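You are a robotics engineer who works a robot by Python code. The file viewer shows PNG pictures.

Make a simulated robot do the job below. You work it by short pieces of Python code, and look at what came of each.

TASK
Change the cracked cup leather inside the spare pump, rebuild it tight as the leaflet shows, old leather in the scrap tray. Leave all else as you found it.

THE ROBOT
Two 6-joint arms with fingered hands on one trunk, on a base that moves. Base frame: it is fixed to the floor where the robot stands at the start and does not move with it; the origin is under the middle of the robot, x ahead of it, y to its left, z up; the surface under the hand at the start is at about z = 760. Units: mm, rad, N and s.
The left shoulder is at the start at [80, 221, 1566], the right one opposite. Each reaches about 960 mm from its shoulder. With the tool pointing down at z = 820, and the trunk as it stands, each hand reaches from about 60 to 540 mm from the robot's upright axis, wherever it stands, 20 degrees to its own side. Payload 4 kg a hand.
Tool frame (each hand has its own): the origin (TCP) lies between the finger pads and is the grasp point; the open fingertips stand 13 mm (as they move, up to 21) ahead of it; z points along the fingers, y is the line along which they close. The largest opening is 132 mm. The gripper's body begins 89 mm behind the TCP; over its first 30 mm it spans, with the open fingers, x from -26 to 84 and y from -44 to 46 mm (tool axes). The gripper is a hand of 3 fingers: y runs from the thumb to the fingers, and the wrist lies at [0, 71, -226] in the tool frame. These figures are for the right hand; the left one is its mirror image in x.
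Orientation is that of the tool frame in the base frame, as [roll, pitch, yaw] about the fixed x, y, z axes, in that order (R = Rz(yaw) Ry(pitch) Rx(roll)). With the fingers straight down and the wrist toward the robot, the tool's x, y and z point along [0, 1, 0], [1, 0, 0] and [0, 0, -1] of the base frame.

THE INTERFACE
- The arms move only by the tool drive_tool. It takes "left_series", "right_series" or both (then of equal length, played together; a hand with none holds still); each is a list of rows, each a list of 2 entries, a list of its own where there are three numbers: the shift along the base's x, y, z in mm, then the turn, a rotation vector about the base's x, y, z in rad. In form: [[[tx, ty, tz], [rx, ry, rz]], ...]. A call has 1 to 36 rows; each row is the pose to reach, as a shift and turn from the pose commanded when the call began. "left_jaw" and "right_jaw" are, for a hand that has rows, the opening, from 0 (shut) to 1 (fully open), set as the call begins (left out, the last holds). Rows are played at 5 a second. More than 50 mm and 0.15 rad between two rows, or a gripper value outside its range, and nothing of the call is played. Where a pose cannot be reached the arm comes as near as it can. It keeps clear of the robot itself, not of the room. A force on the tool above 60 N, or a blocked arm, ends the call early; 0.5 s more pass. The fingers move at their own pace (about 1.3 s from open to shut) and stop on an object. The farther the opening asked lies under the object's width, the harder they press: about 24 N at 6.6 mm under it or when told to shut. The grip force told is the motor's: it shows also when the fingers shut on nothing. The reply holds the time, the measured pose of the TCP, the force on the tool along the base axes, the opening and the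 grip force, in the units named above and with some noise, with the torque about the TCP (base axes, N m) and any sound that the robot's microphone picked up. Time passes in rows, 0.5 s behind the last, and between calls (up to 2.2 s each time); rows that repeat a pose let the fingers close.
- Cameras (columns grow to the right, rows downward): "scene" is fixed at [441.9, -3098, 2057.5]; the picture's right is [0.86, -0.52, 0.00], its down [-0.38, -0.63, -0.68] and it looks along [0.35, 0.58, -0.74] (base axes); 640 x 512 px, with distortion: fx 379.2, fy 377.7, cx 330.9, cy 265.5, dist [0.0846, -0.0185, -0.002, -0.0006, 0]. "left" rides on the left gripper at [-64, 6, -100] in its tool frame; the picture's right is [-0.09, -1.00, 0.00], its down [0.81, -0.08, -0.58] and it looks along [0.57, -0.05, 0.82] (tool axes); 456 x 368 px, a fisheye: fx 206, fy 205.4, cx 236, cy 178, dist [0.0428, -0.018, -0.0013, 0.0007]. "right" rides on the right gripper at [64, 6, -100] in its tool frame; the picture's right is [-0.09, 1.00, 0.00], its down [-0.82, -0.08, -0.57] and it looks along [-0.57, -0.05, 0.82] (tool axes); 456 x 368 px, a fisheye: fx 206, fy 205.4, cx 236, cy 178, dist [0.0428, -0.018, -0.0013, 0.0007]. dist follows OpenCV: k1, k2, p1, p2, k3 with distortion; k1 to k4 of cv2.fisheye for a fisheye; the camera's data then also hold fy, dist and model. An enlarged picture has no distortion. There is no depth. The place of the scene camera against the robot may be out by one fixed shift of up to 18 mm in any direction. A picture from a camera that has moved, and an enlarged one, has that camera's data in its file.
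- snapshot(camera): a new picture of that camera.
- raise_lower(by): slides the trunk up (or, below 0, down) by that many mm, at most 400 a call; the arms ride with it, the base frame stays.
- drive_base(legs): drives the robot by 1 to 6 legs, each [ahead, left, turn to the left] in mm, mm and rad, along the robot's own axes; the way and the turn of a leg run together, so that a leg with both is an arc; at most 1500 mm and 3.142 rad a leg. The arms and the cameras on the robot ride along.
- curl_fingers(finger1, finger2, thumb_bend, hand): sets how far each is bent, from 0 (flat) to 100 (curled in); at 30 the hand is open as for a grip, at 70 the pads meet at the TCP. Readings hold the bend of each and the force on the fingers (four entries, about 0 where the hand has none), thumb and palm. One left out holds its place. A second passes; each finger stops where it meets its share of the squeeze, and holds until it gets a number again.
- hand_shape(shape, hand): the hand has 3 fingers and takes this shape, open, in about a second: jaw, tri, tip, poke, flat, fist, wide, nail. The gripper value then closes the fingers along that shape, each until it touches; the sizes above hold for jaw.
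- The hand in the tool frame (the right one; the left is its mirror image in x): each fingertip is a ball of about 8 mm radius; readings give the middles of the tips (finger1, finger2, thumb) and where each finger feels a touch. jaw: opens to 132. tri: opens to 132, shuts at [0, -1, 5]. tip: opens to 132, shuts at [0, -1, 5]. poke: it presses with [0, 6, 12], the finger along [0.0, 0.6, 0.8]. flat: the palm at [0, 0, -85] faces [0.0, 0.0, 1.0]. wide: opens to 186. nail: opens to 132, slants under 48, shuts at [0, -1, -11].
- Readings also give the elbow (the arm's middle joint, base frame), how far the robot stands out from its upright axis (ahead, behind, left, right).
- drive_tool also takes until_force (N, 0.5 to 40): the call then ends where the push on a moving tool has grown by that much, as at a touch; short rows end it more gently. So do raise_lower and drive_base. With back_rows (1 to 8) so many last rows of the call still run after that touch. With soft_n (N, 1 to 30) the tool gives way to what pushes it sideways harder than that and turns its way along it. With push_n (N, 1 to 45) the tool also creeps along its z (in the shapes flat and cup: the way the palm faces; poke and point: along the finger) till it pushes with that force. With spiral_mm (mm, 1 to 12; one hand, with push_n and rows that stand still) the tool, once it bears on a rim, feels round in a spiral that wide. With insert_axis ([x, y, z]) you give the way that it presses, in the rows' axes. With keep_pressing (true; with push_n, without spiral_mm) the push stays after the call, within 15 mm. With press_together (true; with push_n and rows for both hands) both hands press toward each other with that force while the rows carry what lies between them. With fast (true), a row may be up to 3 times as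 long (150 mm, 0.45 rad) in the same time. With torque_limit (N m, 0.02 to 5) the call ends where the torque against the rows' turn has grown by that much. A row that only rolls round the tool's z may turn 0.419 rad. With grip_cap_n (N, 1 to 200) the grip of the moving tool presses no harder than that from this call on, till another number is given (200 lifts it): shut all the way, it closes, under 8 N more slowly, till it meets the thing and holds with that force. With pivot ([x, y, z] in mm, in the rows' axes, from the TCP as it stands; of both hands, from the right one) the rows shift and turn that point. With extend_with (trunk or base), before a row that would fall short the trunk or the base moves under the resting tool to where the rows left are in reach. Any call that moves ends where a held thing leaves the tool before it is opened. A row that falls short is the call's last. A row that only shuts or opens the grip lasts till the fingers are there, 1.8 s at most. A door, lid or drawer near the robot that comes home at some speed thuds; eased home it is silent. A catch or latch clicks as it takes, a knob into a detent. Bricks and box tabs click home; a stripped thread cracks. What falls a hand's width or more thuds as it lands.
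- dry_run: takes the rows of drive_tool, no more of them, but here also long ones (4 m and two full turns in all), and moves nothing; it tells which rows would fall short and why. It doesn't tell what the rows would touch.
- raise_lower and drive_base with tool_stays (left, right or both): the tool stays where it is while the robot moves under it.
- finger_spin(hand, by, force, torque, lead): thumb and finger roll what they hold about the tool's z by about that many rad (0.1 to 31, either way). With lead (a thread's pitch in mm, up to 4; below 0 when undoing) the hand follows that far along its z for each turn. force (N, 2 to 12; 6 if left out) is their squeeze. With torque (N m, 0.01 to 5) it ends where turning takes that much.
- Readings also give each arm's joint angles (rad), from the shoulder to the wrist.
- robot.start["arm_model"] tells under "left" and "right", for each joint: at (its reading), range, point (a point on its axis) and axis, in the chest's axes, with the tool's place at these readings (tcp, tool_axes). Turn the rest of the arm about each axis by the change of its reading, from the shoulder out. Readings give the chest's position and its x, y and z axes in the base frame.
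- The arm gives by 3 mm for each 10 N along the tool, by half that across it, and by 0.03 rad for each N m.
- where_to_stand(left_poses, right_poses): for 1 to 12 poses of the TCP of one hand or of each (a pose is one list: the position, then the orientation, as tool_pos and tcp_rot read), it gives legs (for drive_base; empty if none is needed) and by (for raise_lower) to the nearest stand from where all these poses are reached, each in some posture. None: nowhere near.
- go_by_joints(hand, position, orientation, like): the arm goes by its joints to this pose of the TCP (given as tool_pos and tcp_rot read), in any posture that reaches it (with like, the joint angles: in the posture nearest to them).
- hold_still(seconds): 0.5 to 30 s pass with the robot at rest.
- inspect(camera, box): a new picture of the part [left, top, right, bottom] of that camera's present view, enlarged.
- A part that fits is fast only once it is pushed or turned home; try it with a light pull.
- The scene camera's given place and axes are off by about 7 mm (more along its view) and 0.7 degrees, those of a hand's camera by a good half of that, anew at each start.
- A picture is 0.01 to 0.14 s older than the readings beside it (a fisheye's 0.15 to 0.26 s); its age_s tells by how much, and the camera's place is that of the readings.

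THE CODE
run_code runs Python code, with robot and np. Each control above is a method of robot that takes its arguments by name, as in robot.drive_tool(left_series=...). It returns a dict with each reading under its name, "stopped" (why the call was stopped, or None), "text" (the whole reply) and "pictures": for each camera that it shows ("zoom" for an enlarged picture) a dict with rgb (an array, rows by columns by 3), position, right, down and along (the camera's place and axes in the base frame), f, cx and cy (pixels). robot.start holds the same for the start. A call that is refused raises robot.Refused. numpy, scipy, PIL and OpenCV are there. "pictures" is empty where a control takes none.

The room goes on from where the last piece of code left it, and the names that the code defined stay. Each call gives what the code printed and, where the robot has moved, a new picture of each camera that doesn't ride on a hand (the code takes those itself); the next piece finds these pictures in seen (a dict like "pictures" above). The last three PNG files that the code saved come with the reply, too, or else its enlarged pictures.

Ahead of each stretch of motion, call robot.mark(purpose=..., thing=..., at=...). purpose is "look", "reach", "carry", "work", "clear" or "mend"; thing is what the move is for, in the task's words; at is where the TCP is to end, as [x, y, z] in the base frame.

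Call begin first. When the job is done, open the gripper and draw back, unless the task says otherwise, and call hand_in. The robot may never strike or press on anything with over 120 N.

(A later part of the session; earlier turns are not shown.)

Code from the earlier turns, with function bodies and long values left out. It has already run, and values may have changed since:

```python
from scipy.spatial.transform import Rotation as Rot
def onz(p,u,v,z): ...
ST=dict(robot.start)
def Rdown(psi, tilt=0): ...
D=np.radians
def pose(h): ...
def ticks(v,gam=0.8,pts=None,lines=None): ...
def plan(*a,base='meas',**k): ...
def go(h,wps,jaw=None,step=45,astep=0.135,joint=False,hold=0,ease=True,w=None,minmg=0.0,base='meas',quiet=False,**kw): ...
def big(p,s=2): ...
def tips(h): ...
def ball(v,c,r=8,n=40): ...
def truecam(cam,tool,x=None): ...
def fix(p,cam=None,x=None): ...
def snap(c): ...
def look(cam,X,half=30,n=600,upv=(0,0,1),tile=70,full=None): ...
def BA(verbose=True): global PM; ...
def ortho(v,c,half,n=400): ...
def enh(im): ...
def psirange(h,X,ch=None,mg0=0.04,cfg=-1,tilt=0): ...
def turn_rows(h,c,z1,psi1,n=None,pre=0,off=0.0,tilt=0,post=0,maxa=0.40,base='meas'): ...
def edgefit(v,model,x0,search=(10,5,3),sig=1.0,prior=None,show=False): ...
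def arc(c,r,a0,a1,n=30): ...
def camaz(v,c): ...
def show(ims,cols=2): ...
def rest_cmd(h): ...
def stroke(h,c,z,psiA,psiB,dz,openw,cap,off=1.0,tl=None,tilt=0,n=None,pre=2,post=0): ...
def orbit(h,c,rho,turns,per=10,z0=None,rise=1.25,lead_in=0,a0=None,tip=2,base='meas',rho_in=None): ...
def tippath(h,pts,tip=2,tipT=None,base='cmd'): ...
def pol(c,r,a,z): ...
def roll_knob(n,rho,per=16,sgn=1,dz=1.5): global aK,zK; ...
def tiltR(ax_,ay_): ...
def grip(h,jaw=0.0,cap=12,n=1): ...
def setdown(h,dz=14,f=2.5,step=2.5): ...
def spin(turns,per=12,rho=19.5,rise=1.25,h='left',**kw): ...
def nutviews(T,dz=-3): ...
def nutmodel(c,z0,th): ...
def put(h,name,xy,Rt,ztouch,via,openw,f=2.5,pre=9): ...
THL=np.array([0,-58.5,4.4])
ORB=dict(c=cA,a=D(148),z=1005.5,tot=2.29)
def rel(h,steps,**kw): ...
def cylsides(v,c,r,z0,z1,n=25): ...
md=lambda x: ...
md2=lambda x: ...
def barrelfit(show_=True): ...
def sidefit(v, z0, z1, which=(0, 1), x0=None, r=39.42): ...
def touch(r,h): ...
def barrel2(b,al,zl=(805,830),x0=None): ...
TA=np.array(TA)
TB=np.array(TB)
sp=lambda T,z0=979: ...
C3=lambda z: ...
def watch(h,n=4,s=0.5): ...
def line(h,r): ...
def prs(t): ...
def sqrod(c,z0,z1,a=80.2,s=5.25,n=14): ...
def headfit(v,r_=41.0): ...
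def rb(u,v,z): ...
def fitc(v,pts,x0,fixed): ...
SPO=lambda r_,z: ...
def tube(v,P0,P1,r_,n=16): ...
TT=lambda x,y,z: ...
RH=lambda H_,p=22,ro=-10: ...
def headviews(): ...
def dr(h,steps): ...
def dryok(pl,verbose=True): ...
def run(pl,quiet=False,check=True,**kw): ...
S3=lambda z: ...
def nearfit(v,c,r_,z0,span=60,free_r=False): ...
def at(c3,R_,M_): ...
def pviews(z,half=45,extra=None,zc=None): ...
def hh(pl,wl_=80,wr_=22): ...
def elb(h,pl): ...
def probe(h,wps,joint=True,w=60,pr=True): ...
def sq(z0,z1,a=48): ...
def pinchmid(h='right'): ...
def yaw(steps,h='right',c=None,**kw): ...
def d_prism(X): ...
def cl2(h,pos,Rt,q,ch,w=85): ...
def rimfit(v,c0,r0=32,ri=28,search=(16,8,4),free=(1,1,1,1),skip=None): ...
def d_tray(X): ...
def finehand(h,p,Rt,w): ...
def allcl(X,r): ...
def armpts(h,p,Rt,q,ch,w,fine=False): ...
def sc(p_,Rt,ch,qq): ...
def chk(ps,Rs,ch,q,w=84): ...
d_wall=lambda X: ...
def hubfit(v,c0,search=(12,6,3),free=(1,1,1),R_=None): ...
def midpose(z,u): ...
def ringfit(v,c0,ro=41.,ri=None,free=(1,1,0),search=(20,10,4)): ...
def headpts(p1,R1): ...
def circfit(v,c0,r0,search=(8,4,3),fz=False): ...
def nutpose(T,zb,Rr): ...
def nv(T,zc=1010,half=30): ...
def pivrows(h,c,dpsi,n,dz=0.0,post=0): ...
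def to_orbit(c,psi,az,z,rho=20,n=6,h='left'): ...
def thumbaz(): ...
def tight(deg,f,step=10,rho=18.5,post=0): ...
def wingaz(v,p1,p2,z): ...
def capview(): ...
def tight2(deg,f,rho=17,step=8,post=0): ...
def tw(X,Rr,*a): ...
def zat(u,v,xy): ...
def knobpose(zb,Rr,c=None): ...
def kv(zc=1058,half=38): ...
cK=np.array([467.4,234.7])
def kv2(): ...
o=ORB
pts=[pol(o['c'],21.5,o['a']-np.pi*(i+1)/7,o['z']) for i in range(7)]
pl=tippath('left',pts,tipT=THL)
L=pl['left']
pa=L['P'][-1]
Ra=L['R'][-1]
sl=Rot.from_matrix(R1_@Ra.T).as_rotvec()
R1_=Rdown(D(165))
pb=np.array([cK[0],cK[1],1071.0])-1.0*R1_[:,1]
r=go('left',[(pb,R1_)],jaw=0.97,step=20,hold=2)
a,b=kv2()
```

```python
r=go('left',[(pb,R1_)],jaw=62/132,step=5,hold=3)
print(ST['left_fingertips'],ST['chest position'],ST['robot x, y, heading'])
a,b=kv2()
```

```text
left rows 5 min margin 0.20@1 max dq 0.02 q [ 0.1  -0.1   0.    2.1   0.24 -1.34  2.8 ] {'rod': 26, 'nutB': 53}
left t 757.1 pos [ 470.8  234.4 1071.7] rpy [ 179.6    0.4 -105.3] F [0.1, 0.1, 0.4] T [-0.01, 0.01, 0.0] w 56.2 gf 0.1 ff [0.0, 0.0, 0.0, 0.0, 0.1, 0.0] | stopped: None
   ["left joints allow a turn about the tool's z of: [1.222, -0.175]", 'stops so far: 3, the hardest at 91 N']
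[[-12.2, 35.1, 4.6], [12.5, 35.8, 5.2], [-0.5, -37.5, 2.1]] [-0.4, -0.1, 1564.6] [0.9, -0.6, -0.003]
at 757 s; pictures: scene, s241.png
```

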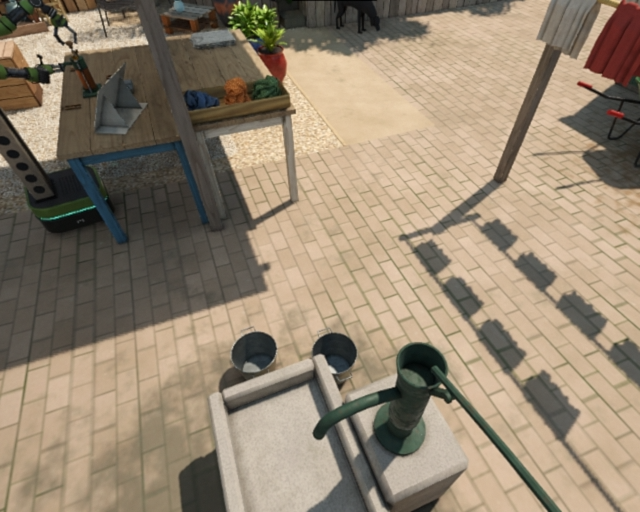

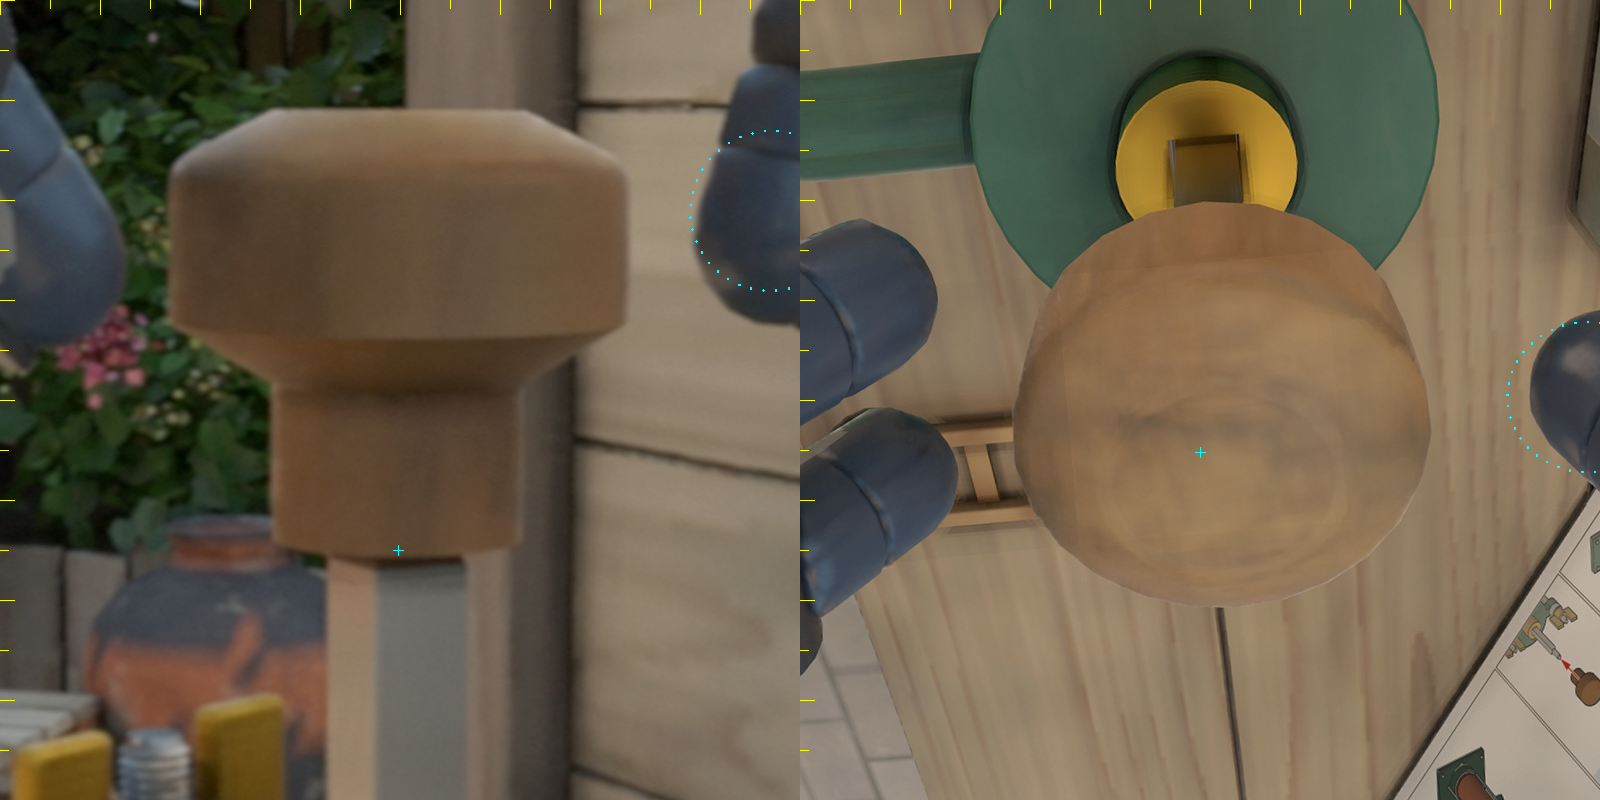

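```python
p,Rt=pose('left'); kc=onz(fix(b),422,428,1071); print(kc,Rt.T@(kc-p))
robot.mark(purpose='work',thing='knob',at=list(p))
r=grip('left',0.0,cap=200)
p,Rt=pose('left'); cc=p+Rt@np.array([0.6,1.0,0])
a0,b0=kv2()
pl=pivrows('left',cc,D(-62),12)
r=run(pl,torque_limit=0.3)
p,Rt=pose('left'); print('psi',np.degrees(np.arctan2(Rt[1,1],Rt[0,1])),[l for l in r['text'].split('\n') if 'heard' in l])
a,b=kv2()
```

```text
[ 469.04  232.89 1071.  ] [1.92 1.3  0.7 ]
left t 758.8 pos [ 470.9  234.6 1071.4] rpy [ 179.5    0.4 -105.3] F [-0.7, -0.1, 0.7] T [0.01, 0.05, 0.02] w 36.2 gf 17.7 ff [6.0, 8.4, 0.0, 0.0, 13.9, 0.0] | stopped: None
   ["left joints allow a turn about the tool's z of: [1.222, -0.175]", 'stops so far: 3, the hardest at 91 N']
   tips [[-12.1, 25.4, 4.3], [12.8, 27.0, 4.9], [-0.1, -24.5, 2.4]]
left t 760.2 pos [ 471.2  234.2 1071.6] rpy [ 179.5    0.3 -121.1] F [2.0, 1.7, -0.8] T [0.01, 0.04, -0.09] w 35.7 gf 23.4 ff [12.5, 13.8, 0.0, 0.0, 23.8, 0.0] | stopped: stopped in row 5 (left hand): the torque grew by the amount asked; the commanded pose is now the measured one
   ["left joints allow a turn about the tool's z of: [0.873, -0.349]", 'stops so far: 3, the hardest at 91 N', 'stopped in row 5 (left hand): the torque grew by the amount asked; the commanded pose is now the measured one']
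psi 148.8800199020981 []
at 760 s; pictures: scene, s242.png, s243.png
```

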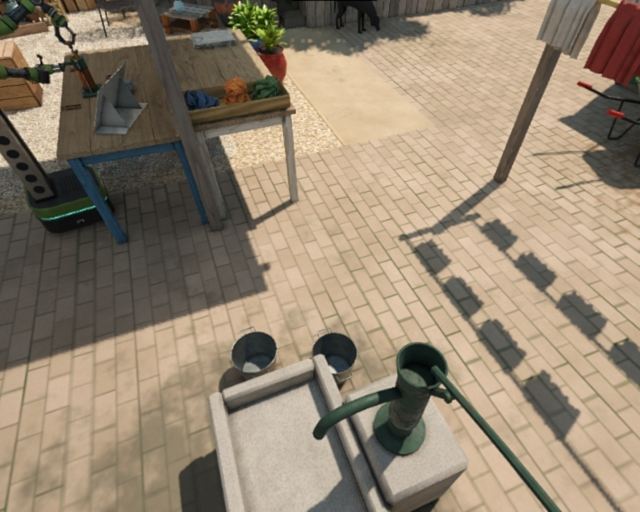

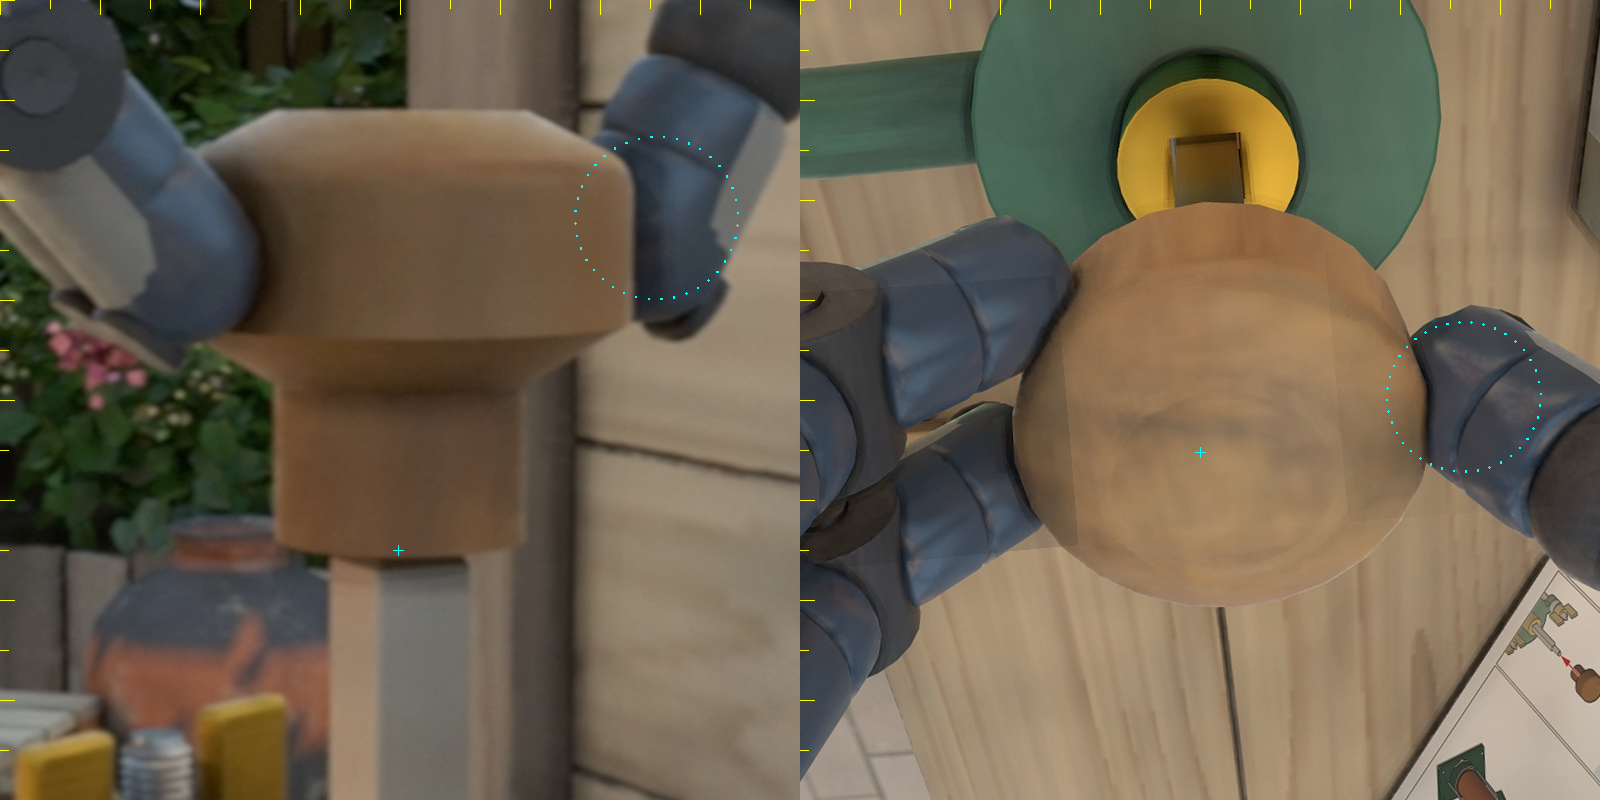

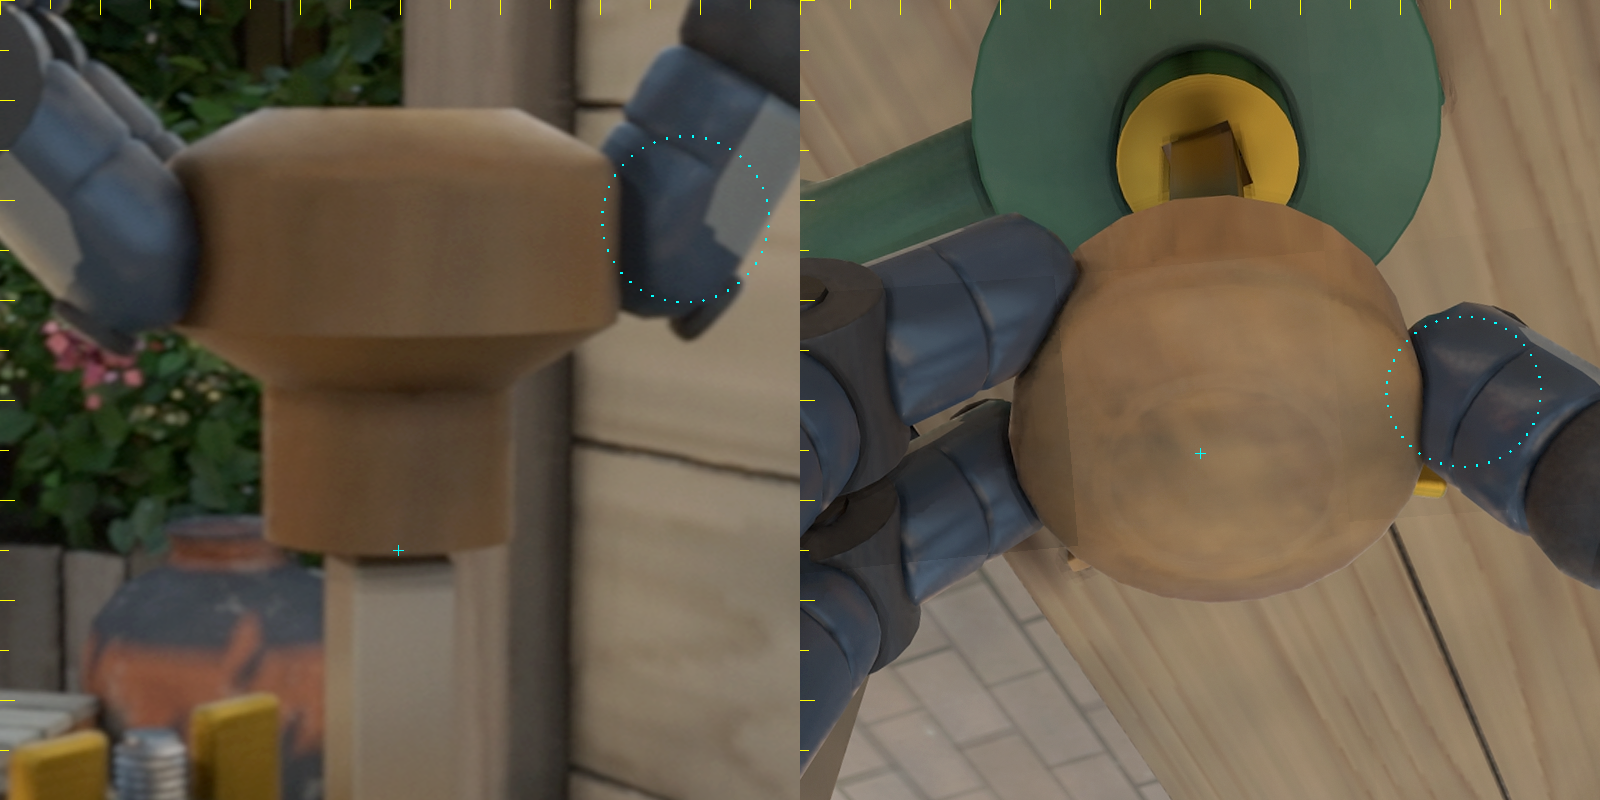

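```python
p,Rt=pose('left'); pr,Rr=pose('right')
pe=np.array([365,350,1150.]); pre_=pr-50*Rr[:,2]
robot.mark(purpose='clear',thing='knob',at=list(pe))
pl=plan(left=[(p+[0,0,55],Rt,25),(pe,Rt)],right=[(pre_,Rr)],step=35,hold=2,w=132)
for h in ('left','right'):
    pl[h]['P']=[pl[h]['p0']]+pl[h]['P']; pl[h]['R']=[pl[h]['R0']]+pl[h]['R']
print(np.round(pl['left']['P'],0),dryok(pl))
r=run(pl,left_jaw=1.0,right_jaw=1.0)
a=look('right',C3(925),half=175,n=1000); b=look('left',C3(930),half=230,n=1000,upv=(0,0,1))
show([ticks(a,gam=0.7),ticks(b,gam=0.7)])
```

```text
left rows 10 min margin 0.14@7 max dq 0.10 q [ 0.62 -0.11  0.    2.37  0.65 -1.87  2.3 ] {}
right rows 10 min margin 0.67@7 max dq 0.02 q [-0.38 -0.49  0.    1.63  1.64 -1.15 -0.33] {}
[[ 471.  234. 1072.]
 [ 471.  234. 1088.]
 [ 469.  237. 1118.]
 [ 451.  257. 1131.]
 [ 430.  279. 1136.]
 [ 410.  301. 1140.]
 [ 389.  323. 1145.]
 [ 373.  341. 1148.]
 [ 365.  350. 1150.]
 [ 365.  350. 1150.]
 [ 365.  350. 1150.]] True
left t 763.8 pos [ 362.7  351.7 1148.4] rpy [ 179.6    0.3 -121.1] F [0.1, 0.1, -0.3] T [0.0, 0.0, -0.01] w 131.9 gf 0.2 ff [0.1, 0.0, 0.0, 0.0, 0.1, 0.1] | stopped: None
   ["left joints allow a turn about the tool's z of: [0.175, -0.698]", "right joints allow a turn about the tool's z of: [1.222, -4.363]", 'stops so far: 3, the hardest at 91 N']
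right t 763.8 pos [ 314.6   47.4 1009.4] rpy [177.3 -82.   50.7] F [0.1, 0.4, 0.0] T [-0.02, -0.04, 0.0] w 132.2 gf 0.0 ff [0.0, 0.0, 0.1, 0.0, 0.0, 0.0] | stopped: None
   ["left joints allow a turn about the tool's z of: [0.175, -0.698]", "right joints allow a turn about the tool's z of: [1.222, -4.363]", 'stops so far: 3, the hardest at 91 N']
scaled 0.975
at 764 s; pictures: scene, s244.png
```

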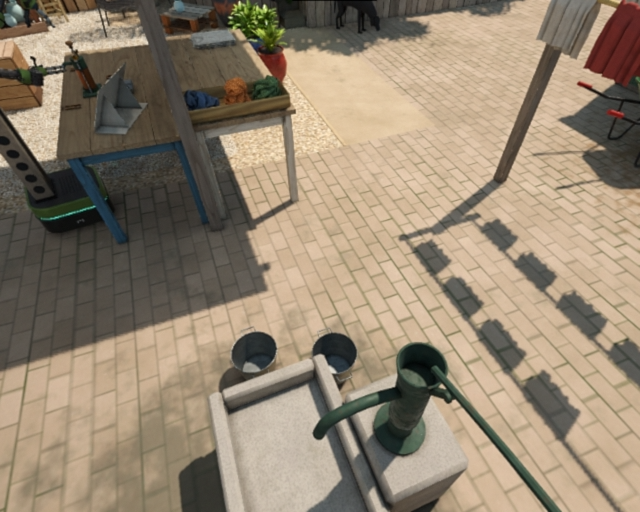

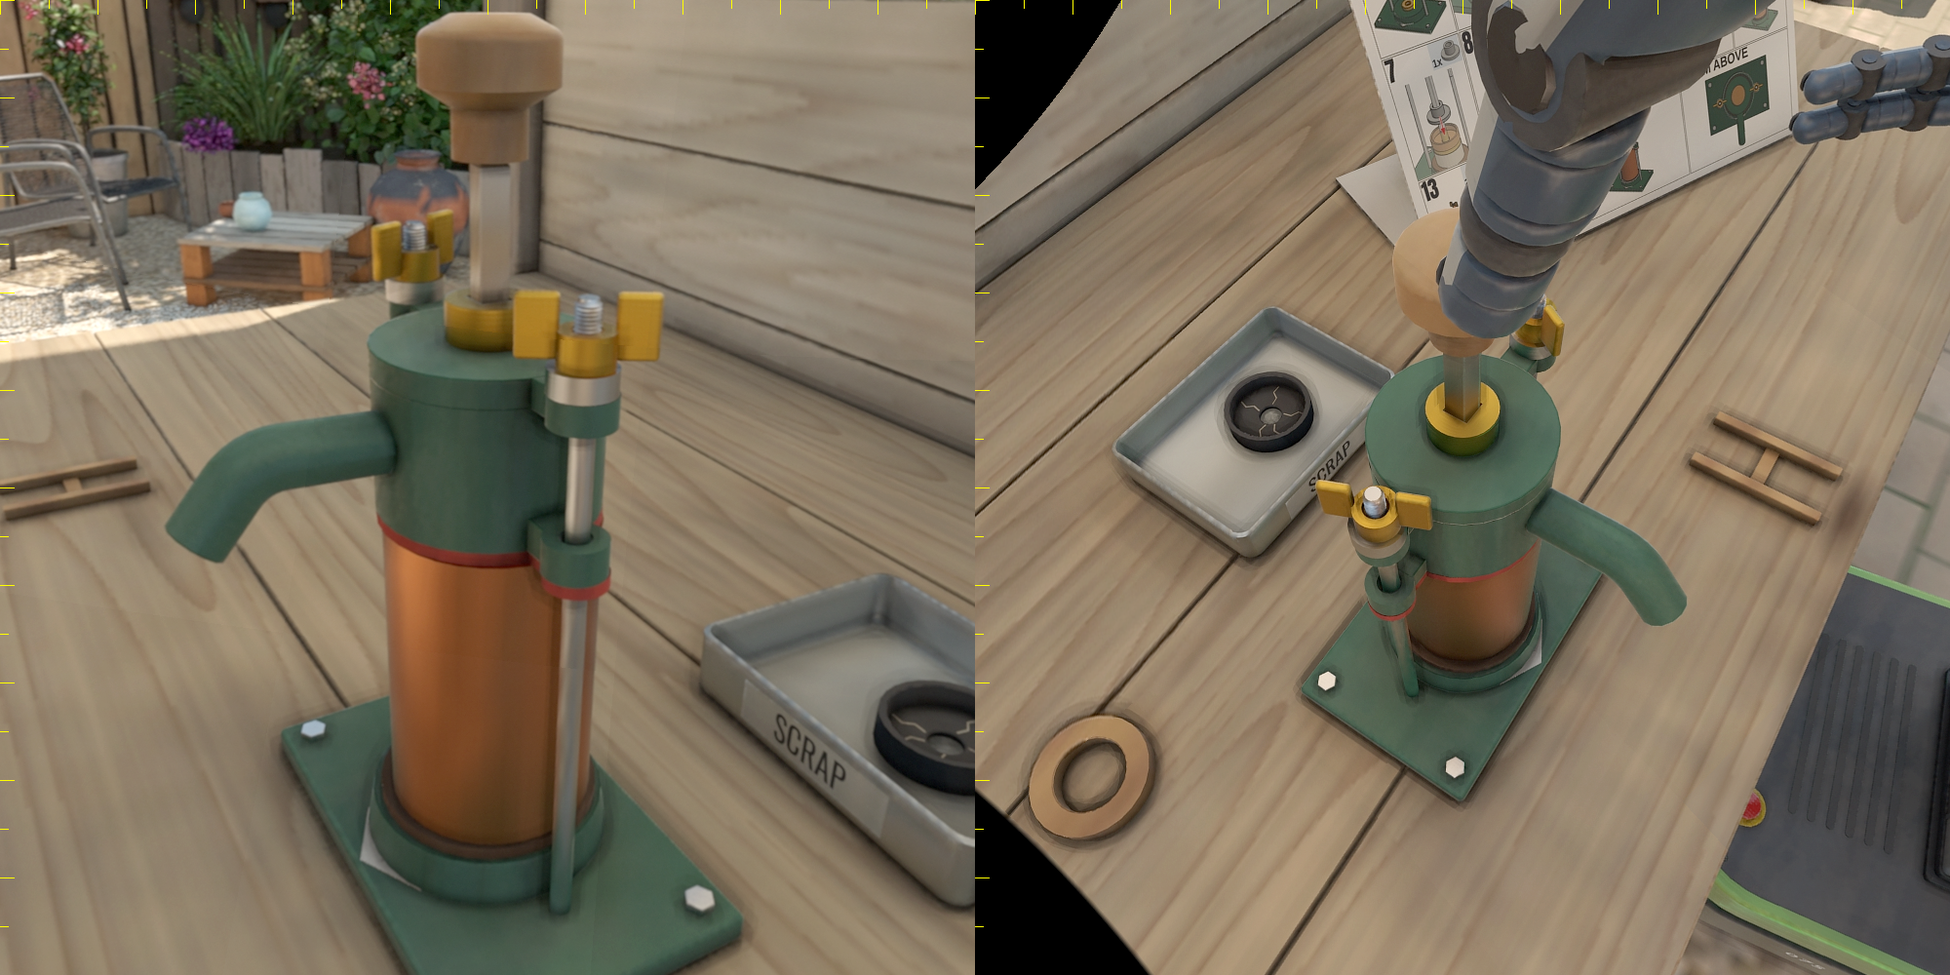

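```python
a=look('right',C3(1010),half=75,n=800); a2=look('right',C3(800),half=80,n=800); b=look('left',np.array([*TB[:2],985.]),half=45,n=800,upv=(0,0,1)); b2=look('left',C3(800),half=90,n=800,upv=(0,0,1))
show([ticks(a,gam=0.7,pts=[TA,TB,C3(1037.5)]),ticks(a2,gam=0.7),ticks(b,gam=0.7),ticks(b2,gam=0.7)],2)
```

```text
at 764 s; pictures: s245.png
```

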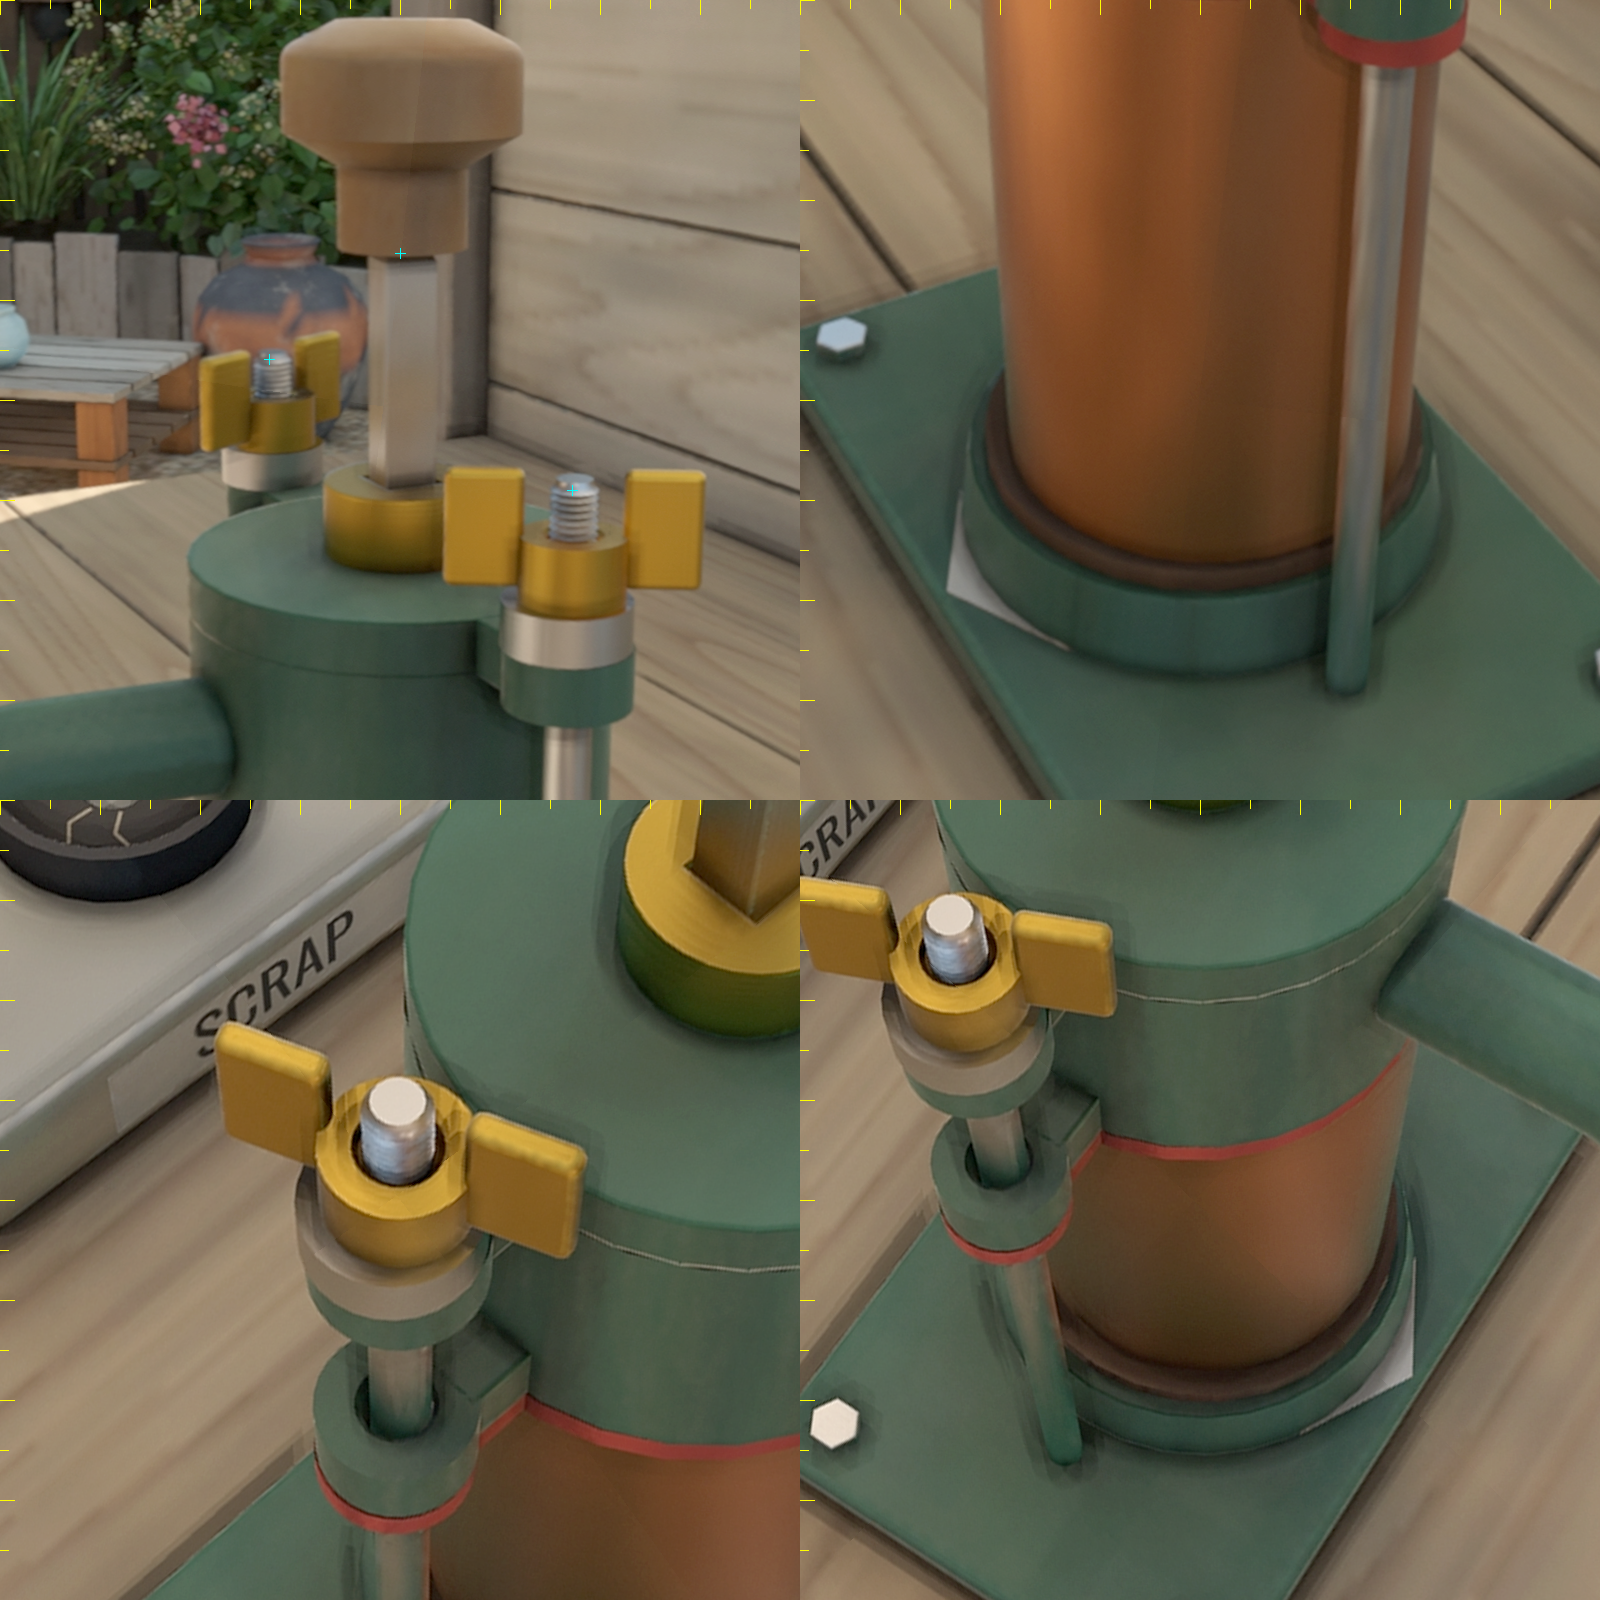

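Request:
hand_in()

```text
Handed in.
```

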